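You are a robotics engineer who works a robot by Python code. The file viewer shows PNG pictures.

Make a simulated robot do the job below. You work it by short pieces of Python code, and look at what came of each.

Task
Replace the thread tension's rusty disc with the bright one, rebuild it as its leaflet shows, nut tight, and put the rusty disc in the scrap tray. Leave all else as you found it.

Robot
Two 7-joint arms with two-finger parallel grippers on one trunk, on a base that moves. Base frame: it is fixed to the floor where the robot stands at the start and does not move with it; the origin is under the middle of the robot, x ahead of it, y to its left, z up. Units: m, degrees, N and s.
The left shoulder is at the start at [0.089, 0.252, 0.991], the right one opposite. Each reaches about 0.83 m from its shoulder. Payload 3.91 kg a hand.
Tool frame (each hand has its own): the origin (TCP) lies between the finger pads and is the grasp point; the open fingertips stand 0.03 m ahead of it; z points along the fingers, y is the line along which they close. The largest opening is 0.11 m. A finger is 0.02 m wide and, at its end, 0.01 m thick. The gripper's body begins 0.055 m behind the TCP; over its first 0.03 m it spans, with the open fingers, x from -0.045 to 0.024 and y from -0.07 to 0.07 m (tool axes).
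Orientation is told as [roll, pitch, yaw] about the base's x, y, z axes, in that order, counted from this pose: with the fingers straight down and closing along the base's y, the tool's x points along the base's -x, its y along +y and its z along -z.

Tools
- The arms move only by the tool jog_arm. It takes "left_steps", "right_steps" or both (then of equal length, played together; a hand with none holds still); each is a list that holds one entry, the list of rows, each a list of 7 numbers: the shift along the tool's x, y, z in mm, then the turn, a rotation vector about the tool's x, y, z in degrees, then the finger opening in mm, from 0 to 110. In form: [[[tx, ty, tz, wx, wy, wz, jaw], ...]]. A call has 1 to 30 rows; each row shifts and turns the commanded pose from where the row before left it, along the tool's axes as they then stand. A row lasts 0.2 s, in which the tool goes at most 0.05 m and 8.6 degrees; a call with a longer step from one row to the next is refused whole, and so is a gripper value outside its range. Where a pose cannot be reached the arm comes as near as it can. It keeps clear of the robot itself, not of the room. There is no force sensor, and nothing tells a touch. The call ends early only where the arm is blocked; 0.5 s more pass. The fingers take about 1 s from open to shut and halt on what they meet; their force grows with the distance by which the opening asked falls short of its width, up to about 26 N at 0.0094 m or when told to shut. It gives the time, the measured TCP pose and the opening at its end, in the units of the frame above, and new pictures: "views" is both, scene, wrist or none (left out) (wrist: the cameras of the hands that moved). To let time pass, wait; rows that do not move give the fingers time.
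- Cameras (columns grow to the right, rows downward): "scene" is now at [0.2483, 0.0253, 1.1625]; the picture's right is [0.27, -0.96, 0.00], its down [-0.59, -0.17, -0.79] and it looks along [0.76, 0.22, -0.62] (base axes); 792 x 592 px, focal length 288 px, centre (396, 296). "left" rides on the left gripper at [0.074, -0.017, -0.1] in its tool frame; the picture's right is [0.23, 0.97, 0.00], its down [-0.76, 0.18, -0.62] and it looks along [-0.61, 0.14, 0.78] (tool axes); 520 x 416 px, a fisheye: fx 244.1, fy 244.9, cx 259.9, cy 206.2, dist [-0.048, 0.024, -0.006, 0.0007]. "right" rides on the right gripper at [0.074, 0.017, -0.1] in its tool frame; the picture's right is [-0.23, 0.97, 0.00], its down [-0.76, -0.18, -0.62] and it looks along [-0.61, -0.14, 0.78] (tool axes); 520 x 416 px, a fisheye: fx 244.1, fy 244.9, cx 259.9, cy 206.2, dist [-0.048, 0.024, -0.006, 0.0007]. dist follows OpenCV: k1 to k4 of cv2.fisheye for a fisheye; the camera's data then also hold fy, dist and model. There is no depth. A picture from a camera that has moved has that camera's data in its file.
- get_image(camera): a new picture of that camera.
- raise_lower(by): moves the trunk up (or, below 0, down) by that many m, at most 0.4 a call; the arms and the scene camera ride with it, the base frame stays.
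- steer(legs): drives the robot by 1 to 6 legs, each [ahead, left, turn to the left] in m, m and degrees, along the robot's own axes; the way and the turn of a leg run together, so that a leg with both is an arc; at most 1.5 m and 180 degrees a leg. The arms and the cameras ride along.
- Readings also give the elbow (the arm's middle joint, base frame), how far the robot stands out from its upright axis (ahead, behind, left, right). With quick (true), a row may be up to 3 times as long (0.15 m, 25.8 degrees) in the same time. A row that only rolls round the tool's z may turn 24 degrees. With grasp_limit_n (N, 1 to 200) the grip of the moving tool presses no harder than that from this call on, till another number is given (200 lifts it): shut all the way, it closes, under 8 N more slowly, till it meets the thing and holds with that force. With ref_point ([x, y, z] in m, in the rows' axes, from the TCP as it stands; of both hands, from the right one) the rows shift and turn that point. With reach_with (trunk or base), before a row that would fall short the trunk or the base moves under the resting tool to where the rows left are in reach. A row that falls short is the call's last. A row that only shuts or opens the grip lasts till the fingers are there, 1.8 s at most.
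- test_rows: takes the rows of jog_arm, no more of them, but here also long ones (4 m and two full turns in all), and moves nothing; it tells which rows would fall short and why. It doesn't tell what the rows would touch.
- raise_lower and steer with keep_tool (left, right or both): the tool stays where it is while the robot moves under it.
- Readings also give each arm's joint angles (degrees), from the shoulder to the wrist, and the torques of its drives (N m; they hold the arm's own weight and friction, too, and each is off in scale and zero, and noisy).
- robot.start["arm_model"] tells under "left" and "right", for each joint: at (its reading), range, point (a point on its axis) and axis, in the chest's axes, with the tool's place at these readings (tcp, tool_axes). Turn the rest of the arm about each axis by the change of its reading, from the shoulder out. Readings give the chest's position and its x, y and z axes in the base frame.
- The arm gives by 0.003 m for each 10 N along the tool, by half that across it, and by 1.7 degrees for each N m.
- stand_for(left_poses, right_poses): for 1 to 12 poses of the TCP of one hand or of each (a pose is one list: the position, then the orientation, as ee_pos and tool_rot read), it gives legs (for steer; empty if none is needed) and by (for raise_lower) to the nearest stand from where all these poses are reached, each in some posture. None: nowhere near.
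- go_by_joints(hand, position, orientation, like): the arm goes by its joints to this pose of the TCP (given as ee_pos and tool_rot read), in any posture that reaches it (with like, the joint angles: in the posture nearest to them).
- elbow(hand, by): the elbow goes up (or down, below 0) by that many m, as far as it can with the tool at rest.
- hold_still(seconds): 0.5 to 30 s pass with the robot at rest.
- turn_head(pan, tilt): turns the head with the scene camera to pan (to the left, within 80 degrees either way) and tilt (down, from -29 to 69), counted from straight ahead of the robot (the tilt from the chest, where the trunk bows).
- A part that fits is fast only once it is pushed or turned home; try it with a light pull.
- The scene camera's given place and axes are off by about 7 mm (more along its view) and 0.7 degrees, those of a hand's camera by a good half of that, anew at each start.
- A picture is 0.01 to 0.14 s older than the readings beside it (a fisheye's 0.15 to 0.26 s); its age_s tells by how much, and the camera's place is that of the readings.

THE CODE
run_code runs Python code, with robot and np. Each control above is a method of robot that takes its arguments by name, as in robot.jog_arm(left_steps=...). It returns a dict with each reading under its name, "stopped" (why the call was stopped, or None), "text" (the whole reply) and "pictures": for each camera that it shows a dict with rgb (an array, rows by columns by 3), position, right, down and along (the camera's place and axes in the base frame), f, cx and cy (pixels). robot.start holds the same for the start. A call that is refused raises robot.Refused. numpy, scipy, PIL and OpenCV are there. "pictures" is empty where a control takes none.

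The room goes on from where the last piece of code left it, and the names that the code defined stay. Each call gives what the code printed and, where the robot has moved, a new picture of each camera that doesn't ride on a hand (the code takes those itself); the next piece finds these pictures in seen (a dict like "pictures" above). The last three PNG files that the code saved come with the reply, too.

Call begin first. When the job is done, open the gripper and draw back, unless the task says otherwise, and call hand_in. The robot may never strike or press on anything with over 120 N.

Request:
begin()

```text
The code runs in /workdir/runs/start0.
time: 0.0
left_ee_pos: [0.4297, 0.4293, 1.0061]
left_tool_rot: [0.1, 0.0, 0.0]
left_opening: 0.1101
left_joint angles: [23.8, 116.0, 30.2, 105.6, 119.0, -97.6, 27.2]
left_joint torques: [9.58, 12.45, 8.22, -3.24, -0.1, -0.1, -0.06]
left_elbow: [0.1493, 0.5449, 1.1419]
right_ee_pos: [0.5363, -0.0179, 1.0307]
right_tool_rot: [0.0, 0.0, 0.0]
right_opening: 0.11
right_joint angles: [141.0, 7.1, -69.7, 71.8, -82.0, 115.2, -110.9]
right_joint torques: [17.97, 0.52, 6.72, -0.67, 0.15, -0.06, -0.05]
right_elbow: [0.4103, -0.2651, 1.0871]
trunk travel left (down, up): [-0.25, 0.264]
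robot x, y, heading: [0.0035, -0.0011, 0.0]
stands out: [0.584, 0.321, 0.622, 0.341]
chest position: [0.0726, 0.0001, 1.0018]
chest axes: [[0.8068, 0.0, -0.5908], [0.0, 1.0, 0.0], [0.5908, 0.0, 0.8068]]
head pan, tilt: [15.9, 38.0]
at 0 s; pictures: scene
```

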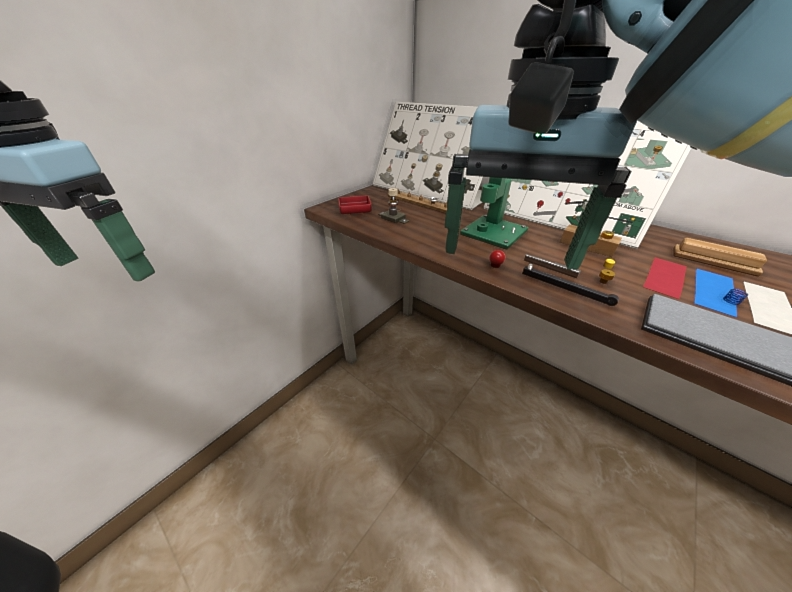

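```python
import json
from PIL import Image
s=robot.start
for k,v in s.items():
    if k not in('pictures','text'): print(k,v)
p=s['pictures']['scene']
print({k:v for k,v in p.items() if k!='rgb'})
im=Image.fromarray(p['rgb']).crop((290,80,560,280)).resize((1350,1000),Image.LANCZOS); im.save('a.png')
for c in('left','right'):
    r=robot.get_image(camera=c)
    print(r.keys())
    Image.fromarray(r['pictures'][c]['rgb']).save(c+'.png')
    print({k:v for k,v in r['pictures'][c].items() if k!='rgb'})
```

```text
stopped None
time 0.0
left_ee_pos [0.4297, 0.4293, 1.0061]
left_tool_rot [0.1, 0.0, 0.0]
left_opening 0.1101
left_joint angles [23.8, 116.0, 30.2, 105.6, 119.0, -97.6, 27.2]
left_joint torques [9.58, 12.45, 8.22, -3.24, -0.1, -0.1, -0.06]
left_elbow [0.1493, 0.5449, 1.1419]
right_ee_pos [0.5363, -0.0179, 1.0307]
right_tool_rot [0.0, 0.0, 0.0]
right_opening 0.11
right_joint angles [141.0, 7.1, -69.7, 71.8, -82.0, 115.2, -110.9]
right_joint torques [17.97, 0.52, 6.72, -0.67, 0.15, -0.06, -0.05]
right_elbow [0.4103, -0.2651, 1.0871]
trunk travel left (down, up) [-0.25, 0.264]
robot x, y, heading [0.0035, -0.0011, 0.0]
stands out [0.584, 0.321, 0.622, 0.341]
chest position [0.0726, 0.0001, 1.0018]
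chest axes [[0.8068, 0.0, -0.5908], [0.0, 1.0, 0.0], [0.5908, 0.0, 0.8068]]
head pan, tilt [15.9, 38.0]
arm_model {'left': {'at': [23.81, 115.96, 30.2, 105.57, 118.98, -97.58, 27.24], 'range': [[-66.0, 170.0], [-23.0, 147.0], [-147.0, 147.0], [2.0, 144.0], [-164.0, 164.0], [-115.0, 115.0], [-172.0, 172.0]], 'point': [[0.02, 0.182, 0.0], [0.02, 0.252, 0.0], [0.0024, 0.3418, 0.04], [-0.0206, 0.5446, 0.1562], [0.0415, 0.5242, 0.2355], [0.1737, 0.4295, 0.3666], [0.2062, 0.4295, 0.3222]], 'axis': [[0.0, -1.0, 0.0], [0.9149, 0.0, 0.4037], [0.1767, -0.8991, -0.4005], [0.774, 0.3783, -0.5078], [-0.6332, 0.4534, -0.6273], [-0.3688, -0.8893, -0.2705], [-0.591, -0.0003, 0.8067]], 'slides': [False, False, False, False, False, False, False], 'tcp': [0.286, 0.4296, 0.2133], 'tool_axes': [[-0.8067, -0.0004, -0.591], [-0.0005, 1.0, 0.0], [0.591, 0.0003, -0.8067]]}, 'right': {'at': [140.98, 7.1, -69.73, 71.78, -82.02, 115.16, -110.91], 'range': [[-66.0, 170.0], [-23.0, 147.0], [-147.0, 147.0], [2.0, 144.0], [-164.0, 164.0], [-115.0, 115.0], [-172.0, 172.0]], 'point': [[0.02, -0.182, 0.0], [0.02, -0.252, 0.0], [0.0824, -0.2643, 0.077], [0.2221, -0.2652, 0.2658], [0.2426, -0.1943, 0.3374], [0.2445, -0.0177, 0.4489], [0.277, -0.0177, 0.4045]], 'axis': [[0.0, -1.0, 0.0], [0.7769, 0.0, -0.6296], [0.6248, -0.1236, 0.7709], [-0.7557, -0.3438, 0.5574], [0.009, 0.8456, 0.5338], [-0.7534, 0.3568, -0.5524], [0.5913, 0.0, -0.8064]], 'slides': [False, False, False, False, False, False, False], 'tcp': [0.3568, -0.0177, 0.2956], 'tool_axes': [[-0.8064, -0.0001, -0.5913], [-0.0001, 1.0, -0.0001], [0.5913, 0.0, -0.8064]]}}
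{'position': array([0.2483, 0.0253, 1.1625]), 'right': array([ 0.2733, -0.9619,  0.    ]), 'down': array([-0.5925, -0.1684, -0.7878]), 'along': array([ 0.7578,  0.2153, -0.616 ]), 'f': 288.2, 'cx': 396.0, 'cy': 296.0, 'age_s': 0.046}
dict_keys(['stopped', 'text', 'taken', 'pictures'])
{'position': array([0.3575, 0.4131, 1.1066]), 'right': array([-2.271e-01,  9.739e-01,  7.000e-04]), 'down': array([0.7616, 0.1772, 0.6233]), 'along': array([ 0.6069,  0.142 , -0.782 ]), 'f': 244.1, 'cx': 259.9, 'cy': 206.2, 'fy': 244.9, 'dist': array([-0.048 ,  0.024 , -0.006 ,  0.0007]), 'model': 'fisheye', 'age_s': 0.218}
dict_keys(['stopped', 'text', 'taken', 'pictures'])
{'position': array([ 4.621e-01, -4.000e-04,  1.130e+00]), 'right': array([0.228 , 0.9737, 0.0015]), 'down': array([ 0.7615, -0.1793,  0.6228]), 'along': array([ 0.6067, -0.1409, -0.7824]), 'f': 244.1, 'cx': 259.9, 'cy': 206.2, 'fy': 244.9, 'dist': array([-0.048 ,  0.024 , -0.006 ,  0.0007]), 'model': 'fisheye', 'age_s': 0.235}
at 0 s; pictures: a.png, left.png, right.png
```

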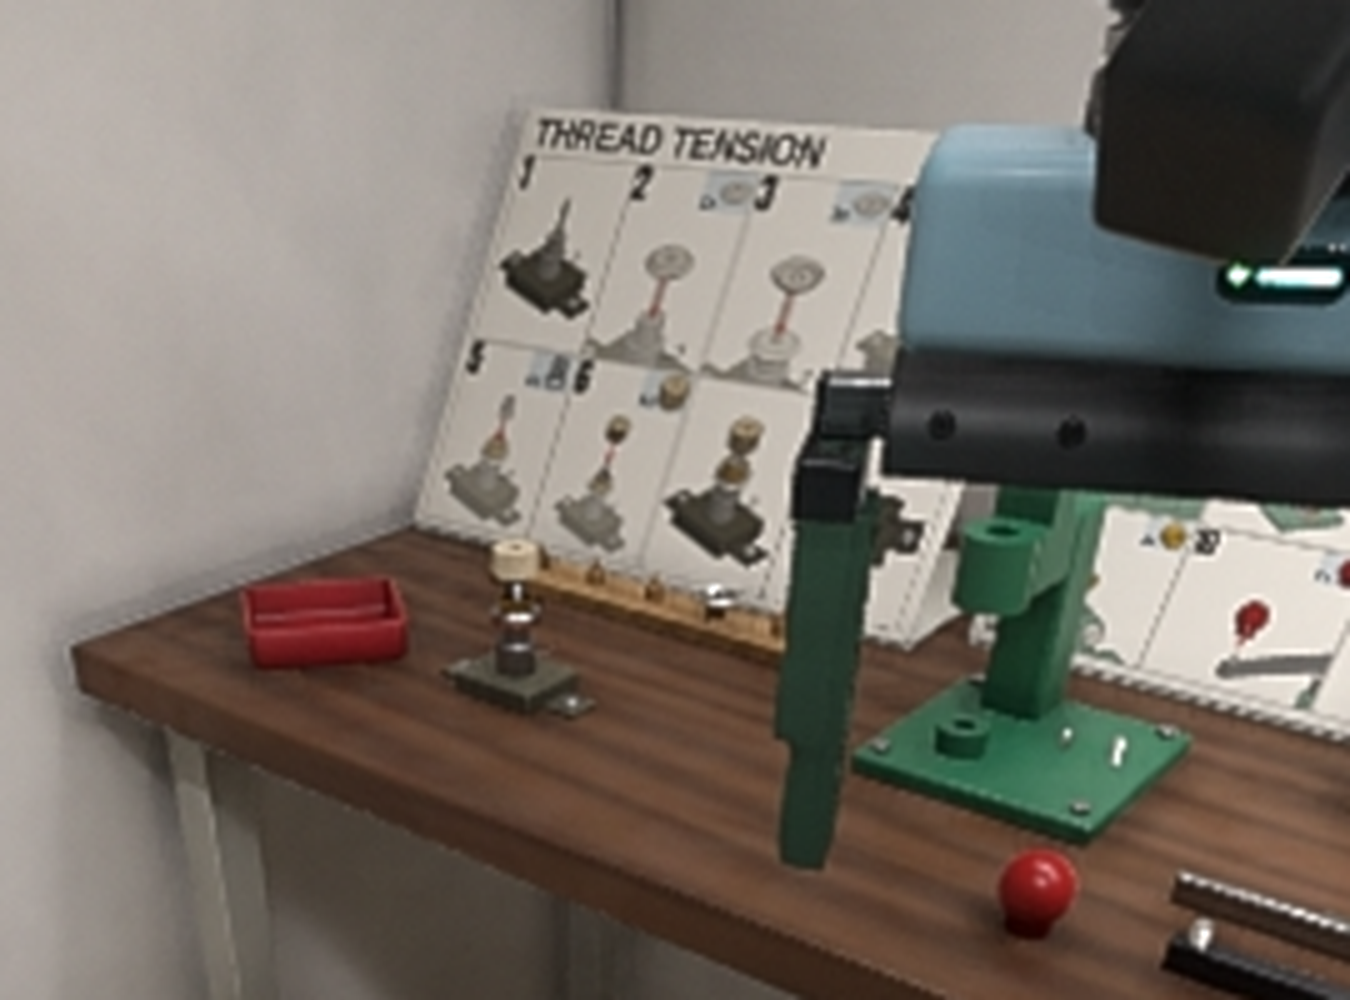

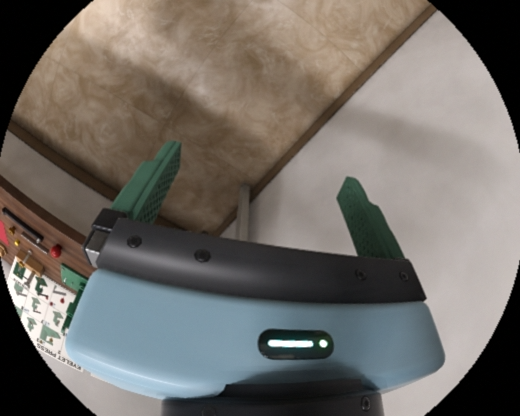

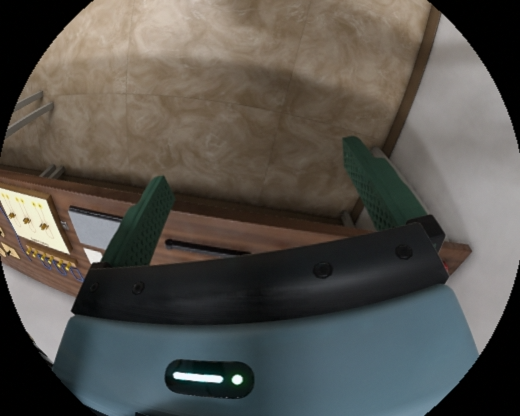

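```python
import cv2
from scipy.spatial.transform import Rotation as Rot
np.set_printoptions(precision=4,suppress=True)
def ray(p,u,v):
    if p.get('model')=='fisheye':
        K=np.array([[p['f'],0,p['cx']],[0,p['fy'],p['cy']],[0,0,1]])
        x,y=cv2.fisheye.undistortPoints(np.array([[[u,v]]],float),K,np.array(p['dist'],float))[0,0]
    else:
        x=(u-p['cx'])/p['f'];y=(v-p['cy'])/p['f']
    d=np.array(p['along'])+x*np.array(p['right'])+y*np.array(p['down'])
    return d/np.linalg.norm(d)
def onz(p,u,v,z):
    d=ray(p,u,v);o=np.array(p['position']);return o+d*(z-o[2])/d[2]
def proj(p,X):
    X=np.atleast_2d(X)-np.array(p['position'])
    c=np.stack([X@p['right'],X@p['down'],X@p['along']],1)
    if p.get('model')=='fisheye':
        r=np.hypot(c[:,0],c[:,1]);th=np.arctan2(r,c[:,2]);k=p['dist']
        td=th*(1+k[0]*th**2+k[1]*th**4+k[2]*th**6+k[3]*th**8)
        return np.stack([p['cx']+p['f']*td*c[:,0]/np.maximum(r,1e-9),p['cy']+p['fy']*td*c[:,1]/np.maximum(r,1e-9)],1)
    return np.stack([p['cx']+p['f']*c[:,0]/c[:,2],p['cy']+p['f']*c[:,1]/c[:,2]],1)
def tri(obs):
    A=np.zeros((3,3));b=np.zeros(3)
    for p,u,v in obs:
        d=ray(p,u,v);M=np.eye(3)-np.outer(d,d);A+=M;b+=M@np.array(p['position'])
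    X=np.linalg.solve(A,b)
    return X,[np.round(proj(p,X)[0]-[u,v],1) for p,u,v in obs]
P0=p
for n,(u,v) in dict(leg=(350,360),leg2=(407,315),wall1=(62,580),wall2=(330,365),corner=(405,311),back=(790,508)).items():
    print(n,onz(p,u,v,0))
for z in(.7,.75,.8):
    print(z,[onz(p,u,v,z) for u,v in((305,210),(792,405),(372,186),(393,217),(326,226))])
r=robot.turn_head(pan=-40,tilt=35); Image.fromarray(r['pictures']['scene']['rgb']).save('a.png');P1=r['pictures']['scene']
r=robot.turn_head(pan=75,tilt=45); Image.fromarray(r['pictures']['scene']['rgb']).save('b.png');P2=r['pictures']['scene']
r=robot.turn_head(pan=10,tilt=10)
print(r['text'])
```

```text
leg [1.1046 0.5124 0.    ]
leg2 [1.5174 0.3168 0.    ]
wall1 [0.1291 0.9973 0.    ]
wall2 [1.0478 0.5964 0.    ]
corner [1.5497 0.3376 0.    ]
back [ 0.9247 -1.1645  0.    ]
0.7 [array([1.2783, 0.7165, 0.7   ]), array([ 0.7084, -0.5668,  0.7   ]), array([1.6582, 0.5529, 0.7   ]), array([1.3089, 0.3392, 0.7   ]), array([1.1581, 0.5588, 0.7   ])]
0.75 [array([1.1669, 0.6418, 0.75  ]), array([ 0.6587, -0.5028,  0.75  ]), array([1.5057, 0.4958, 0.75  ]), array([1.1942, 0.3052, 0.75  ]), array([1.0597, 0.5011, 0.75  ])]
0.8 [array([1.0556, 0.567 , 0.8   ]), array([ 0.6089, -0.4388,  0.8   ]), array([1.3533, 0.4388, 0.8   ]), array([1.0796, 0.2713, 0.8   ]), array([0.9614, 0.4434, 0.8   ])]
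time: 5.8
left_ee_pos: [0.4297, 0.4293, 1.0062]
left_tool_rot: [0.1, 0.0, 0.0]
left_opening: 0.1101
left_joint angles: [23.8, 116.0, 30.2, 105.6, 119.0, -97.6, 27.2]
left_joint torques: [9.54, 12.4, 8.19, -3.25, -0.13, -0.11, -0.02]
left_elbow: [0.1493, 0.5449, 1.1419]
right_ee_pos: [0.5363, -0.0179, 1.0308]
right_tool_rot: [0.0, 0.0, 0.0]
right_opening: 0.11
right_joint angles: [141.0, 7.1, -69.7, 71.8, -82.0, 115.2, -110.9]
right_joint torques: [18.2, 0.78, 6.82, -0.84, 0.11, 0.01, -0.04]
right_elbow: [0.4103, -0.2651, 1.0871]
trunk travel left (down, up): [-0.25, 0.264]
robot x, y, heading: [0.0035, -0.0011, 0.0]
stands out: [0.584, 0.321, 0.622, 0.341]
chest position: [0.0726, 0.0001, 1.0018]
chest axes: [[0.8068, 0.0, -0.5908], [0.0, 1.0, 0.0], [0.5908, 0.0, 0.8068]]
head pan, tilt: [10.1, 10.0]
at 6 s; pictures: scene, a.png, b.png
```

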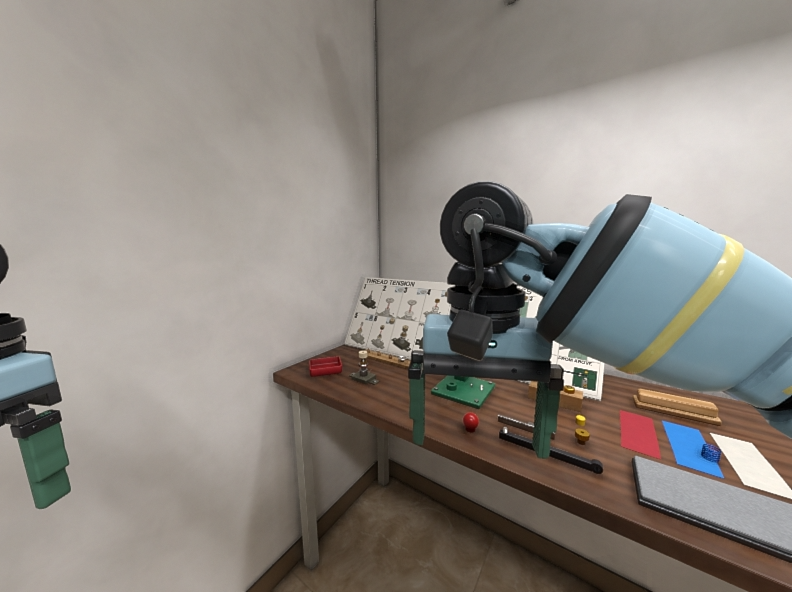

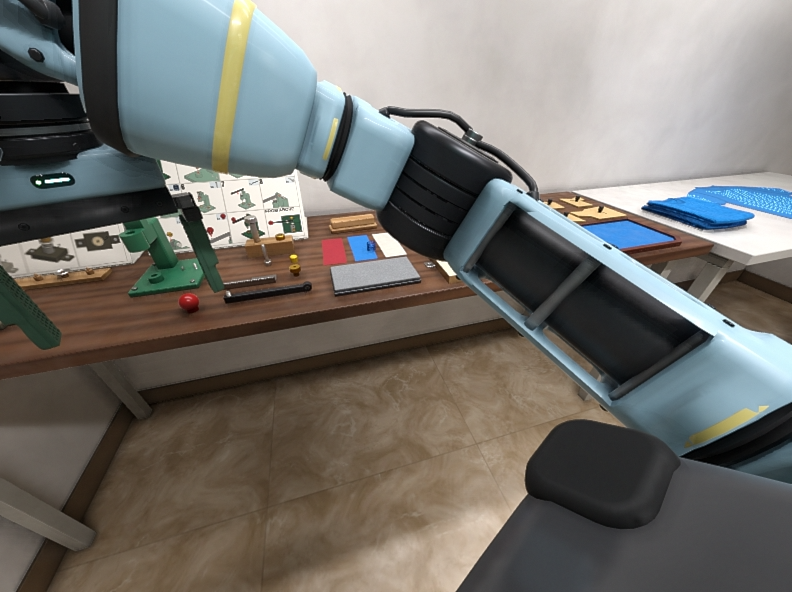

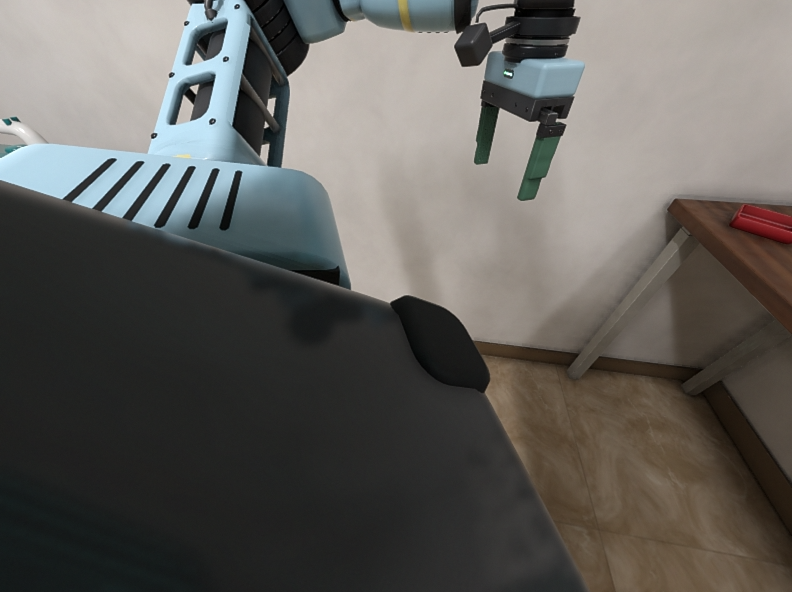

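```python
import time
R0=np.diag([-1.,1,-1])
def Rm(rpy): return Rot.from_euler('xyz',rpy,degrees=True).as_matrix()@R0
def rpy_of(R): return Rot.from_matrix(R@R0.T).as_euler('xyz',degrees=True)
S=dict(r)
def upd(r):
    global S
    S=dict(S);S.update({k:v for k,v in r.items()})
    if r.get('stopped'): print('STOPPED',r['stopped'])
    return r
def pose(h): return np.array(S[h+'_ee_pos']),Rm(S[h+'_tool_rot'])
JAW={'left':110,'right':110}
def mkrows(p0,Ra,p1,Rb,jaw,step=0.04,astep=8.0,n=None):
    rv=Rot.from_matrix(Ra.T@Rb).as_rotvec()
    n=n or max(1,int(np.ceil(np.linalg.norm(p1-p0)/step)),int(np.ceil(np.degrees(np.linalg.norm(rv))/astep)))
    rows=[];R=Ra.copy();dR=Rot.from_rotvec(rv/n).as_matrix()
    for i in range(n):
        rows.append([float(x) for x in (*(R.T@(p1-p0)/n*1000),*np.degrees(rv/n),jaw)]);R=R@dR
    return rows
def st(h=None):
    for k in ([h] if h else ['left','right']):
        print(k,S[k+'_ee_pos'],S[k+'_tool_rot'],'open',S[k+'_opening'],'q',S[k+'_joint angles'],'elb',S[k+'_elbow'])
def jog(h,rows,**kw):
    for i in range(0,len(rows),30):
        r=upd(robot.jog_arm(**{h+'_steps':[rows[i:i+30]]},**kw))
        if r['stopped']: break
    return r
def move(h,p=None,R=None,jaw=None,step=0.04,astep=8.0,test=False,**kw):
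    p0,Ra=pose(h)
    p=p0 if p is None else np.array(p,float)
    R=Ra if R is None else (Rm(R) if np.ndim(R)==1 else R)
    if jaw is not None and not test: JAW[h]=jaw
    rows=mkrows(p0,Ra,p,R,JAW[h],step,astep)
    if test:
        r=robot.test_rows(**{h+'_steps':[rows[:30]]});print(r['text']);return r
    return jog(h,rows,**kw)
def pic(c): return robot.get_image(camera=c)['pictures'][c]
def crop(p,box,sc,name):
    im=Image.fromarray(p['rgb']).crop(box);im=im.resize((int(im.width*sc),int(im.height*sc)),Image.BICUBIC);im.save(name);return im
r=move('right',[0.40,-0.30,1.05]);print(r['text'])
r=upd(robot.raise_lower(by=0.1));print(r['text'])
```

```text
time: 7.8
left_ee_pos: [0.4297, 0.4294, 1.006]
left_tool_rot: [0.1, 0.0, 0.0]
left_opening: 0.1101
left_joint angles: [24.0, 116.0, 30.3, 105.5, 119.1, -97.8, 27.2]
left_joint torques: [9.77, 13.0, 8.15, -3.23, -0.12, -0.12, 0.0]
left_elbow: [0.1489, 0.5449, 1.1447]
right_ee_pos: [0.3994, -0.3005, 1.0491]
right_tool_rot: [0.1, -0.1, 0.1]
right_opening: 0.11
right_joint angles: [157.5, 60.5, -80.4, 113.9, -58.5, 115.5, -118.0]
right_joint torques: [10.09, -5.51, 6.08, -3.14, 0.19, 0.1, -0.02]
right_elbow: [0.2464, -0.5259, 1.0877]
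right joints allow a turn about the tool's z of: [290.0, -50.0]
trunk travel left (down, up): [-0.25, 0.264]
robot x, y, heading: [0.0035, -0.0011, 0.0]
stands out: [0.48, 0.321, 0.622, 0.598]
chest position: [0.0729, 0.0002, 0.9999]
chest axes: [[0.8059, 0.0001, -0.592], [-0.0001, 1.0, -0.0001], [0.592, 0.0001, 0.8059]]
head pan, tilt: [10.1, 10.0]
time: 9.6
left_ee_pos: [0.4299, 0.4298, 1.1059]
left_tool_rot: [0.0, 0.2, 0.0]
left_opening: 0.1101
left_joint angles: [18.3, 121.7, 25.8, 101.8, 122.6, -93.5, 23.5]
left_joint torques: [10.65, 12.57, 8.45, -3.93, 0.0, -0.22, -0.04]
left_elbow: [0.1417, 0.5273, 1.2604]
right_ee_pos: [0.4017, -0.3008, 1.1487]
right_tool_rot: [0.0, 0.2, 0.0]
right_opening: 0.11
right_joint angles: [153.0, 58.5, -83.0, 109.9, -60.0, 115.4, -120.6]
right_joint torques: [11.87, -5.12, 6.73, -3.05, 0.12, 0.12, -0.12]
right_elbow: [0.2408, -0.5176, 1.196]
trunk travel left (down, up): [-0.35, 0.164]
robot x, y, heading: [0.0036, -0.0011, 0.0]
stands out: [0.48, 0.306, 0.607, 0.59]
chest position: [0.0567, -0.0, 1.0962]
chest axes: [[0.859, 0.0, -0.5119], [0.0, 1.0, -0.0001], [0.5119, 0.0001, 0.859]]
head pan, tilt: [10.1, 10.0]
at 10 s; pictures: scene
```

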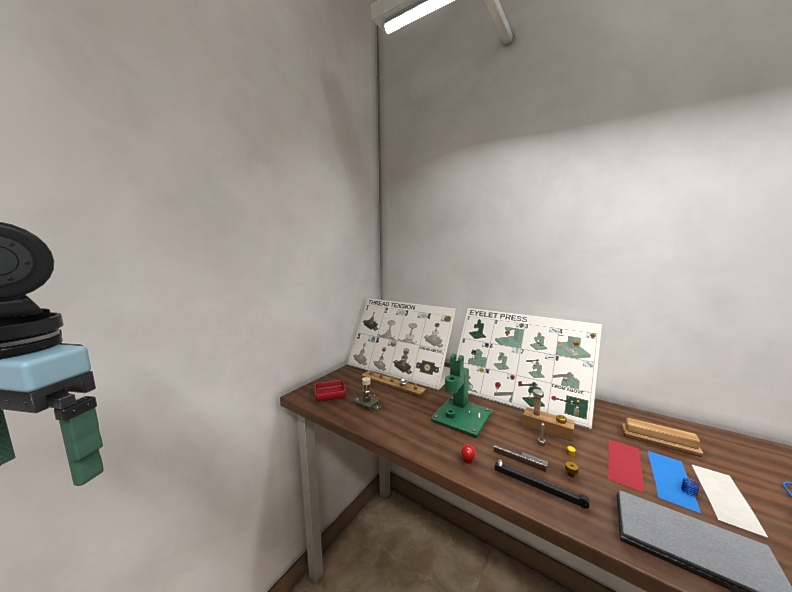

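```python
P3=seen['scene']
r=upd(robot.steer(legs=[[0,0,-23.7],[0.30,0.25,0]]));print(r['text'])
r=upd(robot.turn_head(pan=25,tilt=35));P4=r['pictures']['scene']
crop(P4,(246,140,546,365),4,'a.png')
```

```text
time: 13.9
left_ee_pos: [0.9449, 0.3305, 1.1057]
left_tool_rot: [0.1, 0.1, -23.6]
left_opening: 0.1101
left_joint angles: [18.3, 121.8, 25.8, 101.7, 122.6, -93.5, 23.5]
left_joint torques: [10.15, 11.86, 8.21, -3.77, -0.08, -0.13, -0.06]
left_elbow: [0.7172, 0.5373, 1.2608]
right_ee_pos: [0.6245, -0.3251, 1.1493]
right_tool_rot: [0.0, 0.1, -23.7]
right_opening: 0.11
right_joint angles: [153.0, 58.5, -82.9, 109.9, -60.0, 115.4, -120.5]
right_joint torques: [11.22, -5.13, 6.38, -3.13, 0.17, 0.01, -0.05]
right_elbow: [0.3924, -0.4638, 1.1949]
trunk travel left (down, up): [-0.349, 0.165]
robot x, y, heading: [0.3742, 0.1085, -23.7]
stands out: [0.48, 0.306, 0.606, 0.59]
chest position: [0.4295, 0.0868, 1.0958]
chest axes: [[0.787, -0.3442, -0.512], [0.4007, 0.9162, -0.0001], [0.4692, -0.2051, 0.859]]
head pan, tilt: [10.1, 10.0]
at 15 s; pictures: scene, a.png
```

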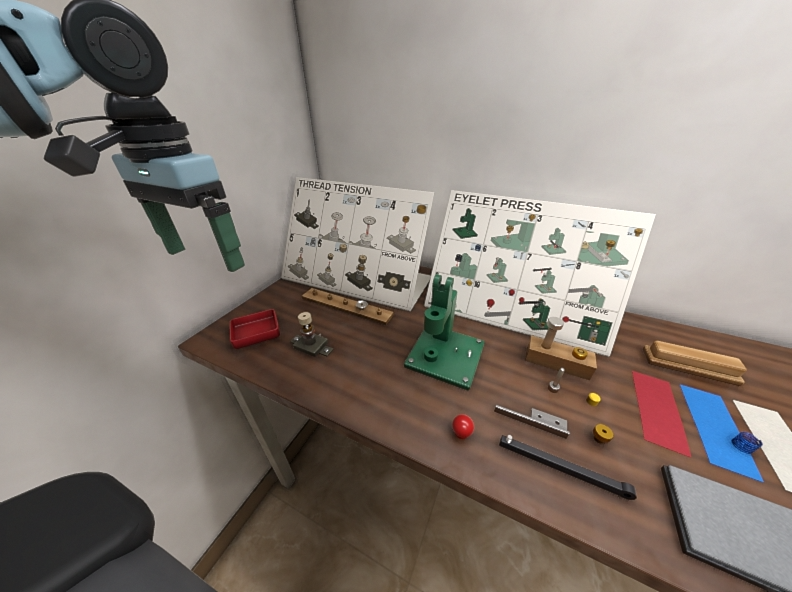

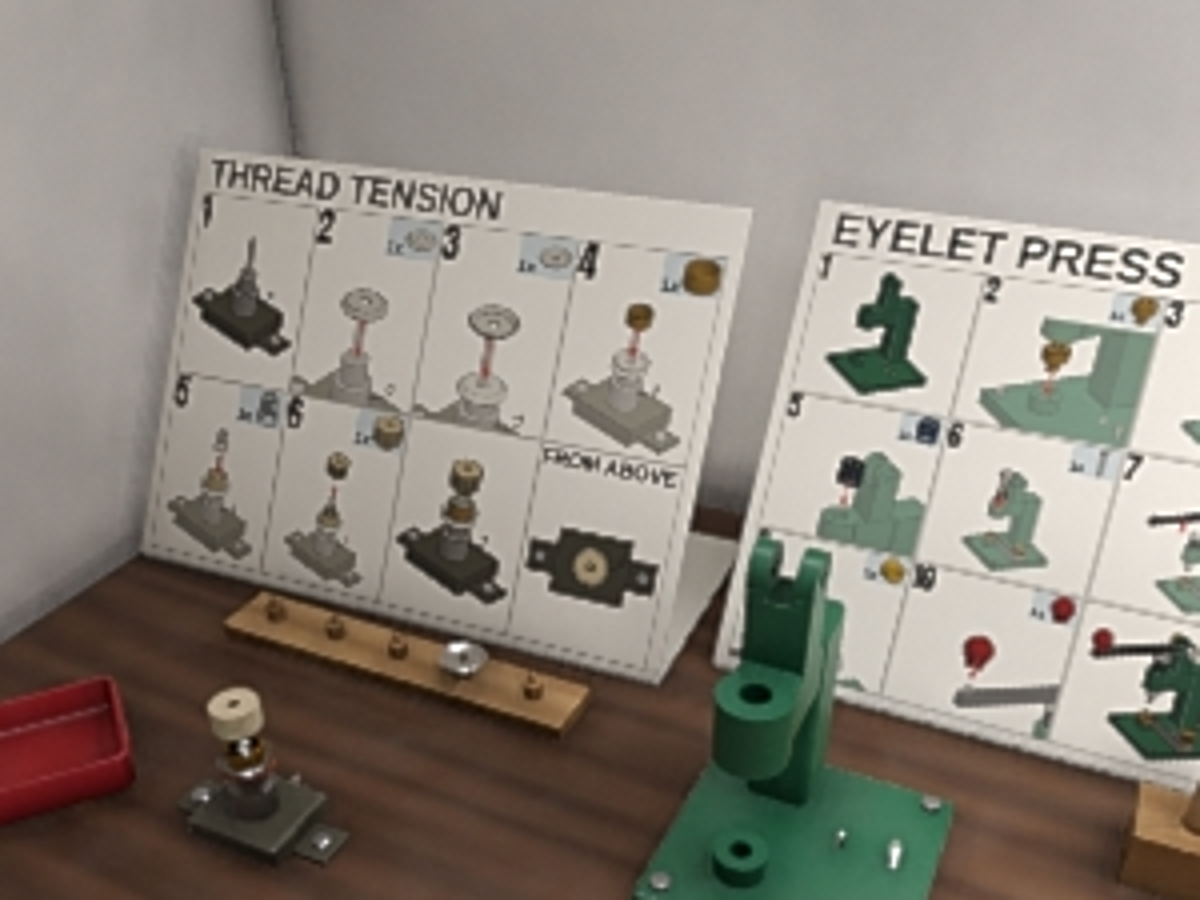

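```python
th=np.radians(-23.7);A=np.array([np.cos(th),np.sin(th),0]);L=np.array([-np.sin(th),np.cos(th),0]);Z=np.array([0,0,1.])
def al(X): X=np.array(X);return np.array([X@A,X@L,X[2]])
def W(a,l,z): return a*A+l*L+z*Z
def c4(x,y): return (246+x/4,140+y/4)
def c0(x,y): return (290+x/5,80+y/5)
for n,a_,b_ in [('nut',c0(515,548),c4(235,703)),('corner',c0(73,648),(178,346)),('leafTL',c0(522,108),c4(200,148)),('leafBL',c0(414,525),c4(140,552)),('disc',c0(720,598),c4(463,658)),('screwR',c0(572,702),c4(323,841)),('pressScrew',c0(880,746),c4(660,880)),('leafBR',c0(915,650),c4(657,683))]:
    X,e=tri([(P0,*a_),(P4,*b_)]);print(n,X,al(X),e)
print(al(onz(P4,293,486,0)),al(onz(P4,204,575,0)))
print(al(S['left_ee_pos']),al(S['left_elbow']),al(S['chest position']))
```

```text
nut [1.0566 0.2616 0.8921] [0.8624 0.6642 0.8921] [array([0.8, 0.3]), array([-1.2, -0.1])]
corner [1.0527 0.565  0.8019] [0.7368 0.9405 0.8019] [array([0.4, 0.2]), array([-0.7, -0.1])]
leafTL [1.487  0.3795 1.0703] [1.209  0.9452 1.0703] [array([1. , 0.5]), array([-1.4, -0.5])]
leafBL [1.342  0.4301 0.8076] [1.0559 0.9332 0.8076] [array([0.2, 0.1]), array([-0.3, -0.1])]
disc [1.179  0.1602 0.8318] [1.0151 0.6206 0.8318] [array([0.3, 0. ]), array([-0.3,  0. ])]
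screwR [1.0376 0.2219 0.8116] [0.8609 0.6202 0.8116] [array([0.6, 0.1]), array([-0.8, -0. ])]
pressScrew [1.0033 0.0396 0.8225] [0.9028 0.4395 0.8225] [array([0.8, 0. ]), array([-1. ,  0.1])]
leafBR [1.1882 0.0344 0.807 ] [1.0742 0.5091 0.807 ] [array([-0.4,  0. ]), array([ 0.4, -0. ])]
[0.8049 0.8749 0.    ] [0.4821 0.9572 0.    ]
[0.7322 0.6825 1.1059] [0.4407 0.7803 1.2608] [0.3582 0.2521 1.0959]
at 15 s; pictures: none, as the robot has not moved
```

```python
Y0=-23.7
move('left',W(1.03,0.70,1.06),[0,-55,Y0],test=True)
```

```text
every row is in reach
at 15 s; pictures: scene
```

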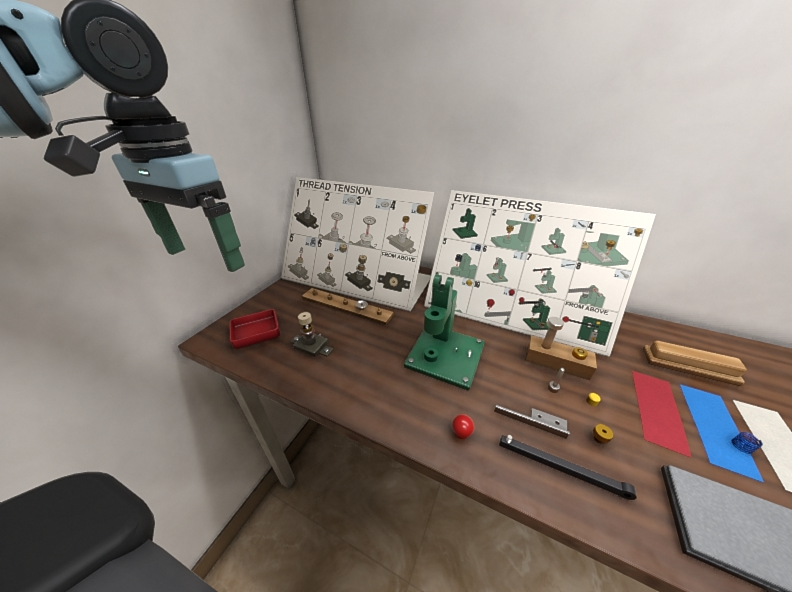

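```python
def view(p,X,name=None,f=1000,size=(1000,800),up=Z):
    # rectified pinhole view aimed at world point X
    o=np.array(p['position']);z=np.array(X)-o;z/=np.linalg.norm(z)
    x=np.cross(z,up);x/=np.linalg.norm(x);y=np.cross(z,x)
    w,h=size;u,v=np.meshgrid(np.arange(w)-w/2,np.arange(h)-h/2)
    D=z+u[...,None]/f*x+v[...,None]/f*y
    uv=proj(p,o+D.reshape(-1,3)).reshape(h,w,2).astype(np.float32)
    img=cv2.remap(p['rgb'],uv[...,0],uv[...,1],cv2.INTER_CUBIC)
    if name: Image.fromarray(img).save(name)
    return dict(rgb=img,position=o,right=x,down=y,along=z,f=f,cx=w/2,cy=h/2)
move('left',W(0.88,0.69,1.09),[0,-28,Y0]);st('left');print(al(S['left_elbow']))
move('left',W(1.03,0.70,1.06),[0,-55,Y0]);st('left');print(al(S['left_elbow']))
q=pic('left');Image.fromarray(q['rgb']).save('left.png')
view(q,W(1.13,0.73,0.94),'a.png',f=700,size=(1300,900));
```

```text
left [1.083, 0.2788, 1.0899] [-0.3, -27.7, -23.5] open 0.1101 q [3.1, 124.9, 31.6, 92.2, 110.6, -61.9, 22.1] elb [0.7597, 0.5054, 1.2537]
[0.4925 0.7681 1.2537]
left [1.226, 0.2279, 1.0631] [0.3, -55.0, -23.9] open 0.1101 q [-18.5, 132.7, 35.7, 75.7, 97.7, -25.0, 28.7] elb [0.8211, 0.4438, 1.2217]
[0.5735 0.7364 1.2217]
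at 18 s; pictures: scene, left.png, a.png
```

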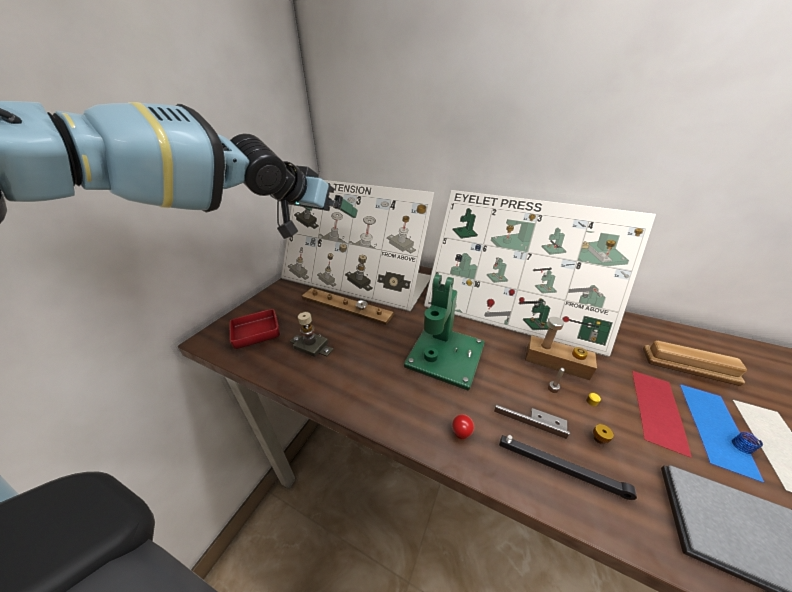

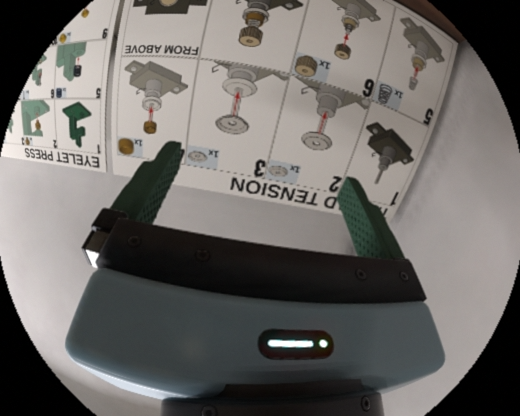

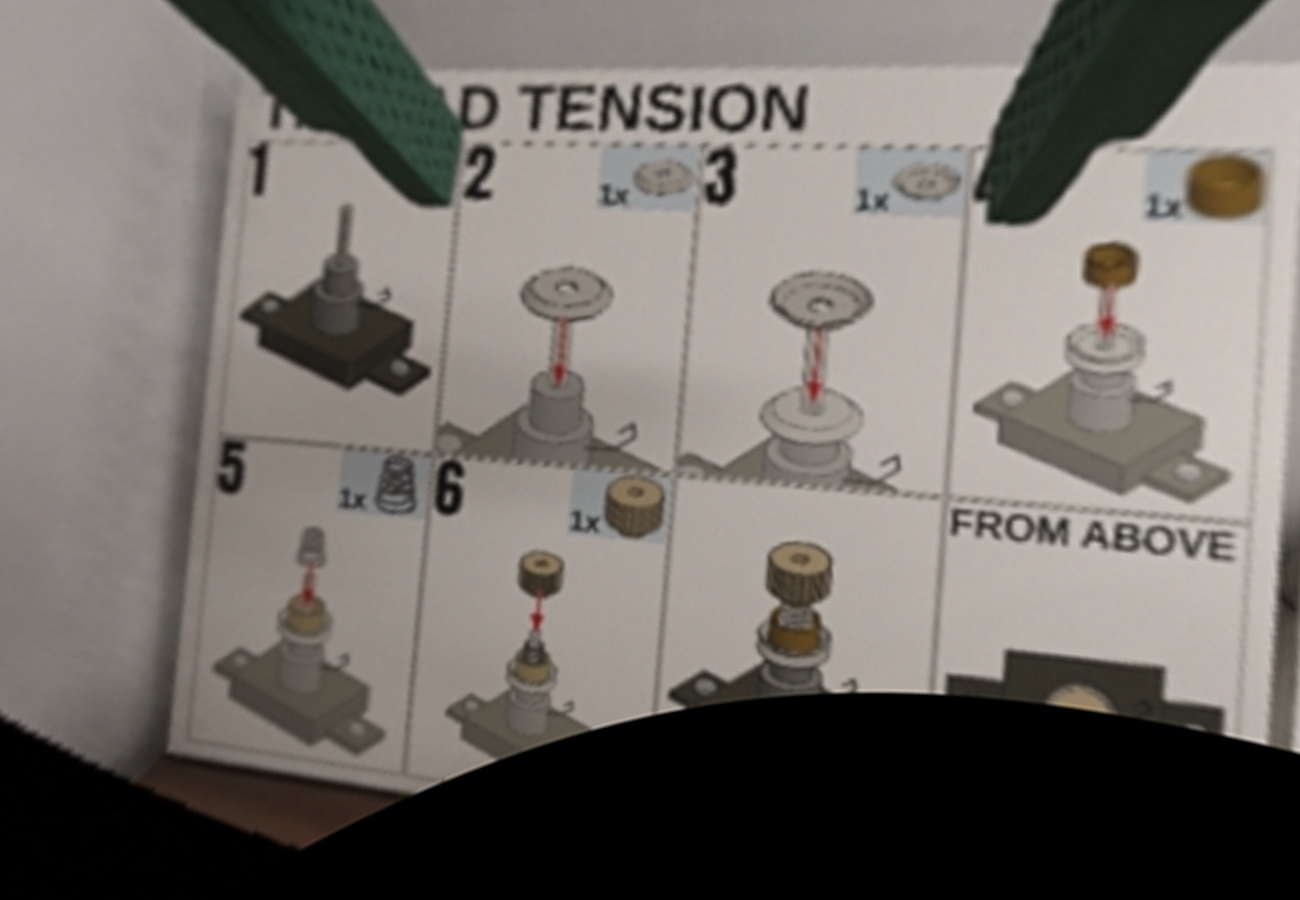

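```python
QL=q
move('left',W(1.02,0.66,0.97),[0,-30,Y0]);st('left');print(al(S['left_elbow']))
Q1=pic('left');view(Q1,W(1.015,0.66,0.82),'a.png',f=900,size=(1300,700))
move('left',W(0.865,0.665,0.97),[0,-10,Y0]);st('left');print(al(S['left_elbow']))
Q2=pic('left');view(Q2,W(0.862,0.664,0.86),'b.png',f=1300,size=(900,800))
Image.fromarray(Q2['rgb']).save('left.png')
```

```text
left [1.1974, 0.191, 0.9673] [0.0, -30.2, -23.7] open 0.1101 q [-30.8, 141.3, 41.7, 65.2, 114.4, -45.6, 17.0] elb [0.8511, 0.3883, 1.1959]
[0.6232 0.6976 1.1959]
left [1.06, 0.2619, 0.9701] [-0.1, -10.5, -23.7] open 0.1101 q [-12.3, 128.3, 33.1, 92.0, 113.0, -64.2, 23.8] elb [0.8006, 0.4725, 1.2279]
[0.5432 0.7544 1.2279]
at 20 s; pictures: scene, a.png, b.png, left.png
```

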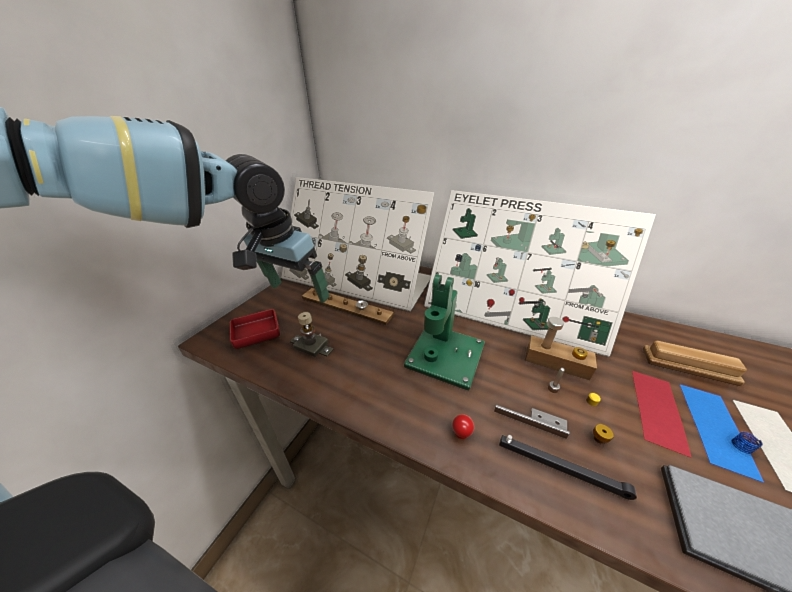

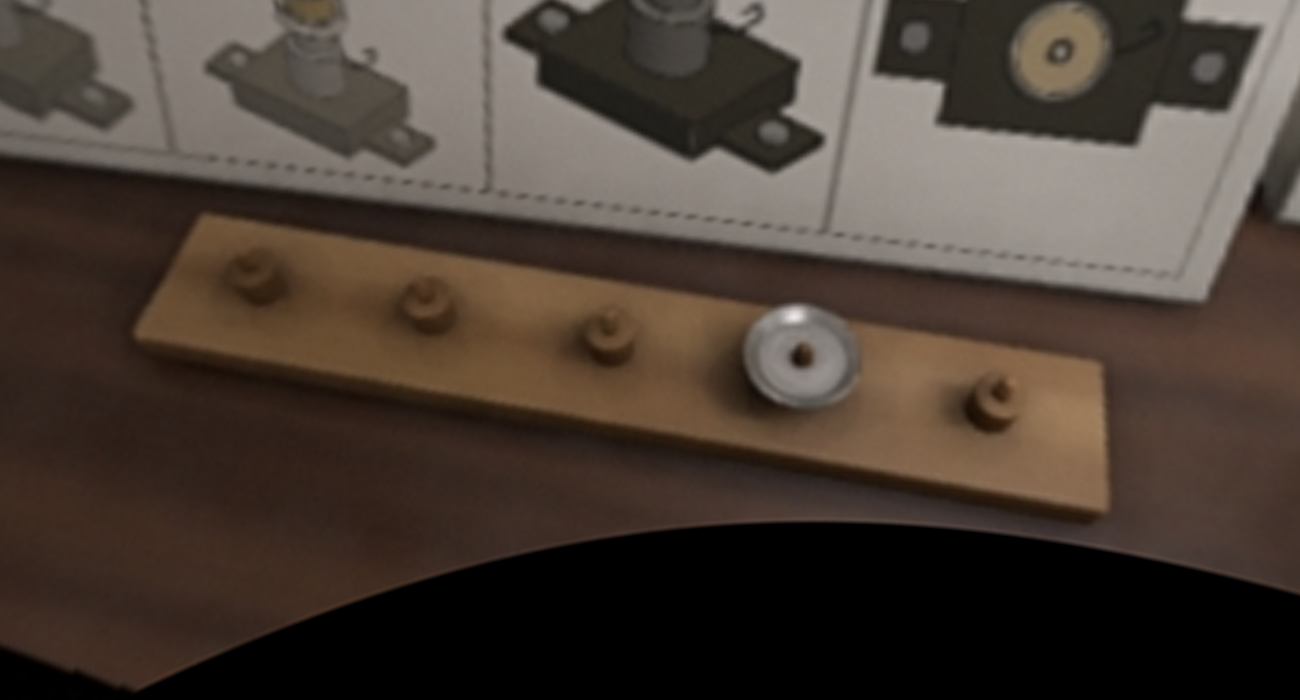

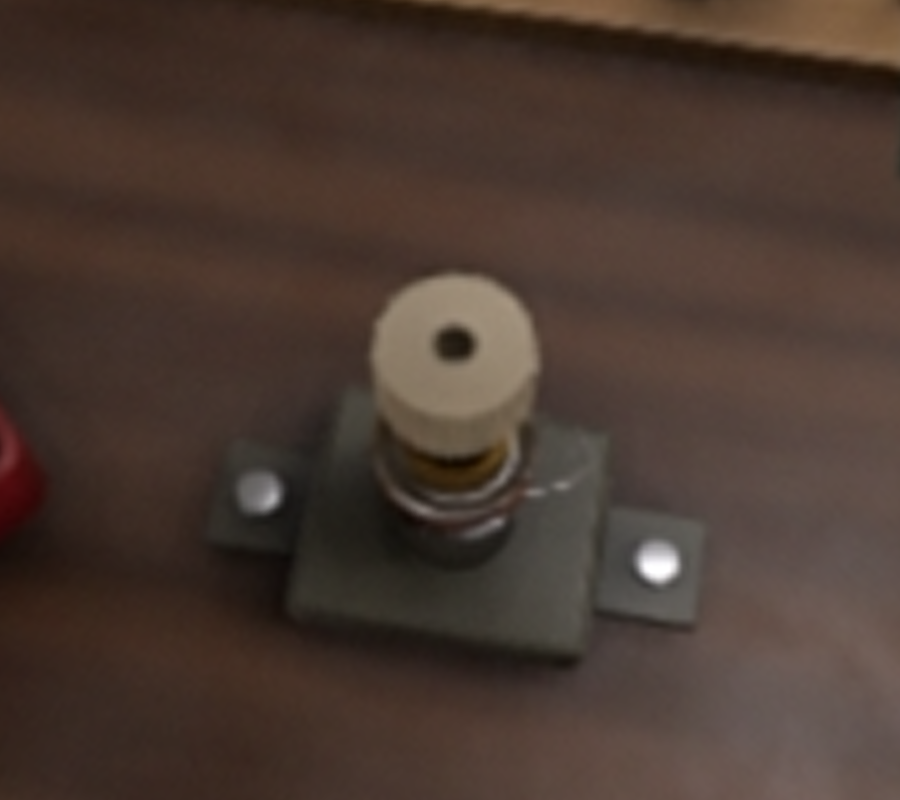

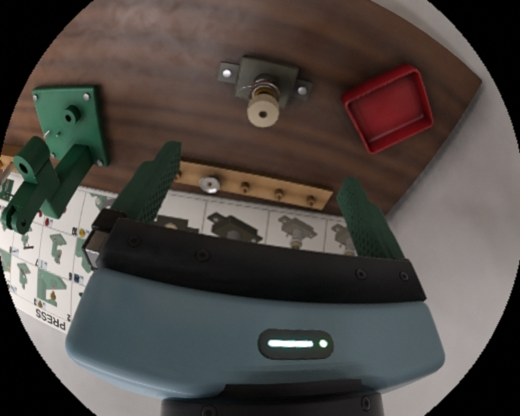

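```python
move('left',W(0.84,0.675,0.97),[0,-50,Y0]);st('left');print(al(S['left_elbow']))
move('left',W(0.855,0.675,0.92),[0,-68,Y0]);st('left');print(al(S['left_elbow']))
Q3=pic('left');V3=view(Q3,W(0.862,0.664,0.86),'b.png',f=1300,size=(1000,1000))
Image.fromarray(Q3['rgb']).save('left.png');print(al(Q3['position']))
```

```text
left [1.04, 0.2807, 0.9708] [0.1, -49.8, -23.7] open 0.1101 q [4.4, 100.4, 22.1, 122.2, 56.0, -44.7, 55.3] elb [0.7285, 0.5845, 1.1367]
[0.4321 0.828  1.1367]
left [1.0545, 0.2765, 0.9189] [0.0, -68.0, -24.2] open 0.1101 q [-19.3, 97.9, 28.6, 122.2, 1.3, -35.6, 95.7] elb [0.7354, 0.5833, 1.1031]
[0.4389 0.8297 1.1031]
[0.7347 0.661  0.8892]
at 22 s; pictures: scene, b.png, left.png
```

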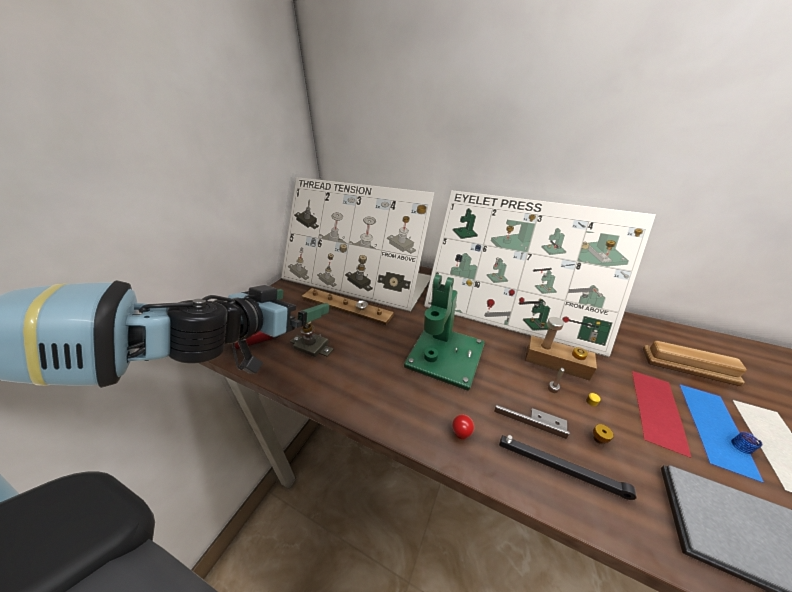

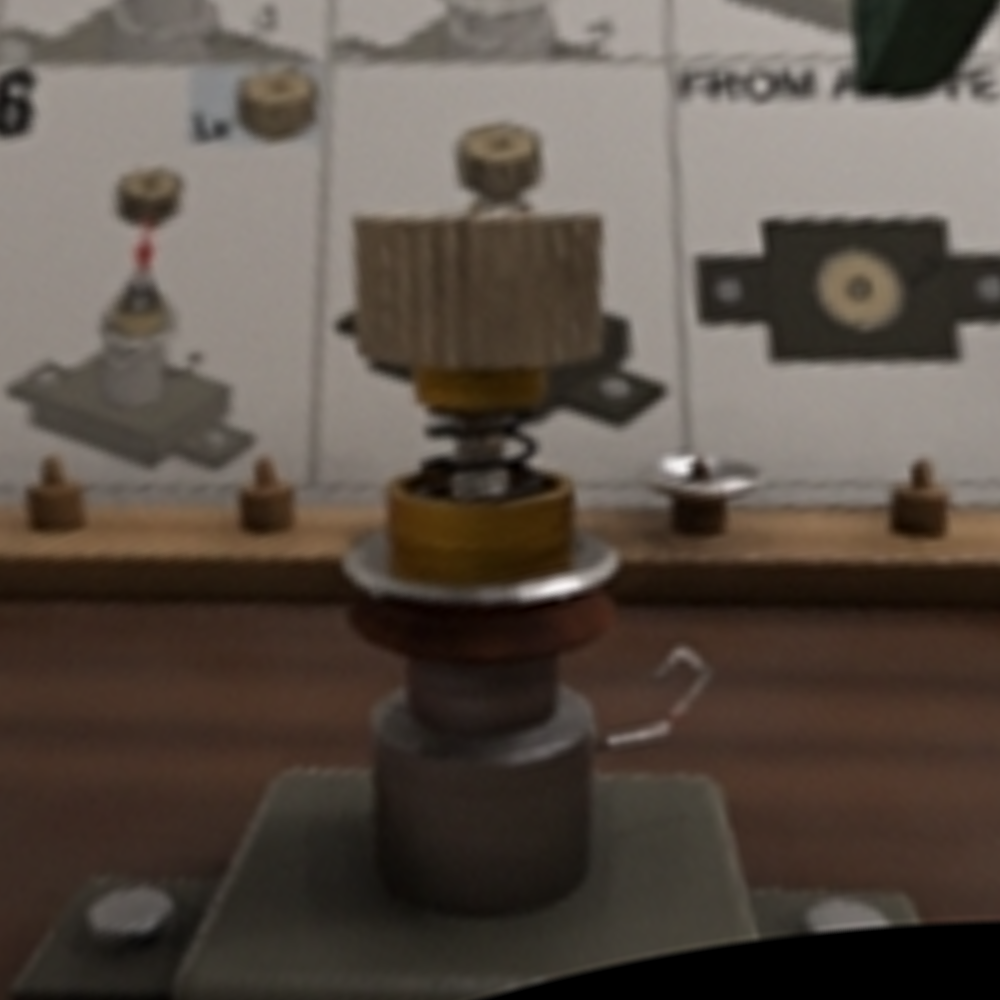

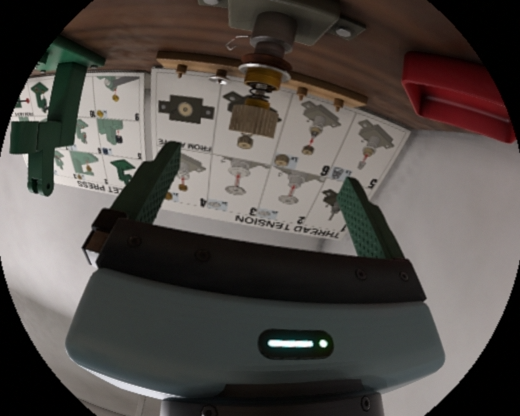

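```python
move('left',W(0.82,0.675,0.98),[0,-50,Y0])
move('left',W(0.76,0.62,1.08),[0,0,Y0]);st('left');print(al(S['left_elbow']))
r=upd(robot.turn_head(pan=0,tilt=69));P5=r['pictures']['scene'];print({k:v for k,v in P5.items() if k!='rgb'},al(P5['position']))
```

```text
left [0.944, 0.2627, 1.0795] [0.1, 0.1, -23.8] open 0.1101 q [5.8, 126.3, 36.0, 104.3, 122.8, -87.3, 32.3] elb [0.7517, 0.5001, 1.2673]
[0.4873 0.7601 1.2673]
{'position': array([0.5528, 0.0329, 1.2219]), 'right': array([-0.4012, -0.916 ,  0.    ]), 'down': array([-0.8533,  0.3737, -0.3636]), 'along': array([ 0.3331, -0.1459, -0.9316]), 'f': 288.2, 'cx': 396.0, 'cy': 296.0, 'age_s': 0.039} [0.493  0.2523 1.2219]
at 27 s; pictures: scene
```

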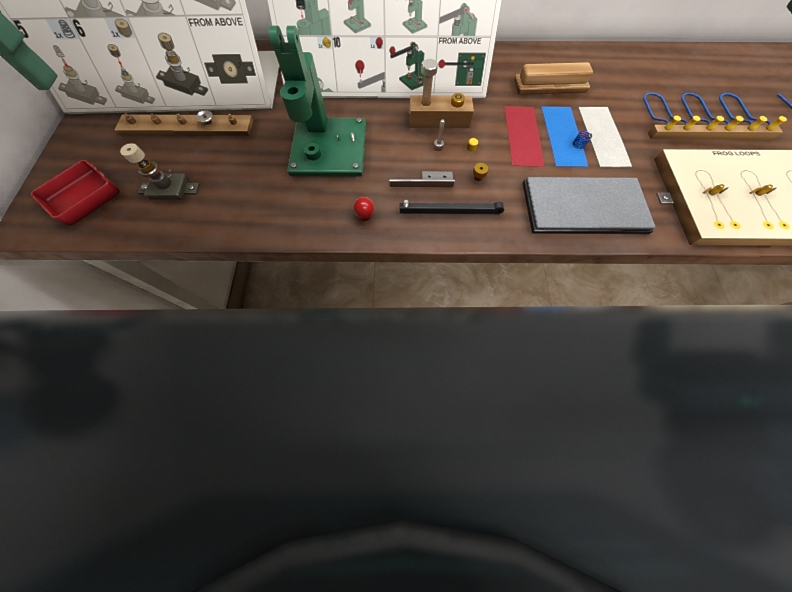

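```python
print(al(S['right_ee_pos']))
move('right',W(0.66,-0.02,1.08),[15,25,Y0]);st('right')
q=pic('right');Image.fromarray(q['rgb']).resize((1040,832)).save('right.png');print(al(q['position']))
r=upd(robot.turn_head(pan=25,tilt=45))
```

```text
[ 0.7023 -0.0467  1.1494]
right [0.5943, -0.2839, 1.0802] [15.0, 25.1, -23.8] open 0.11 q [140.7, 63.8, -85.2, 113.5, -41.9, 107.1, -114.6] elb [0.379, -0.4774, 1.147]
[ 0.6362 -0.03    1.2023]
at 29 s; pictures: scene, right.png
```

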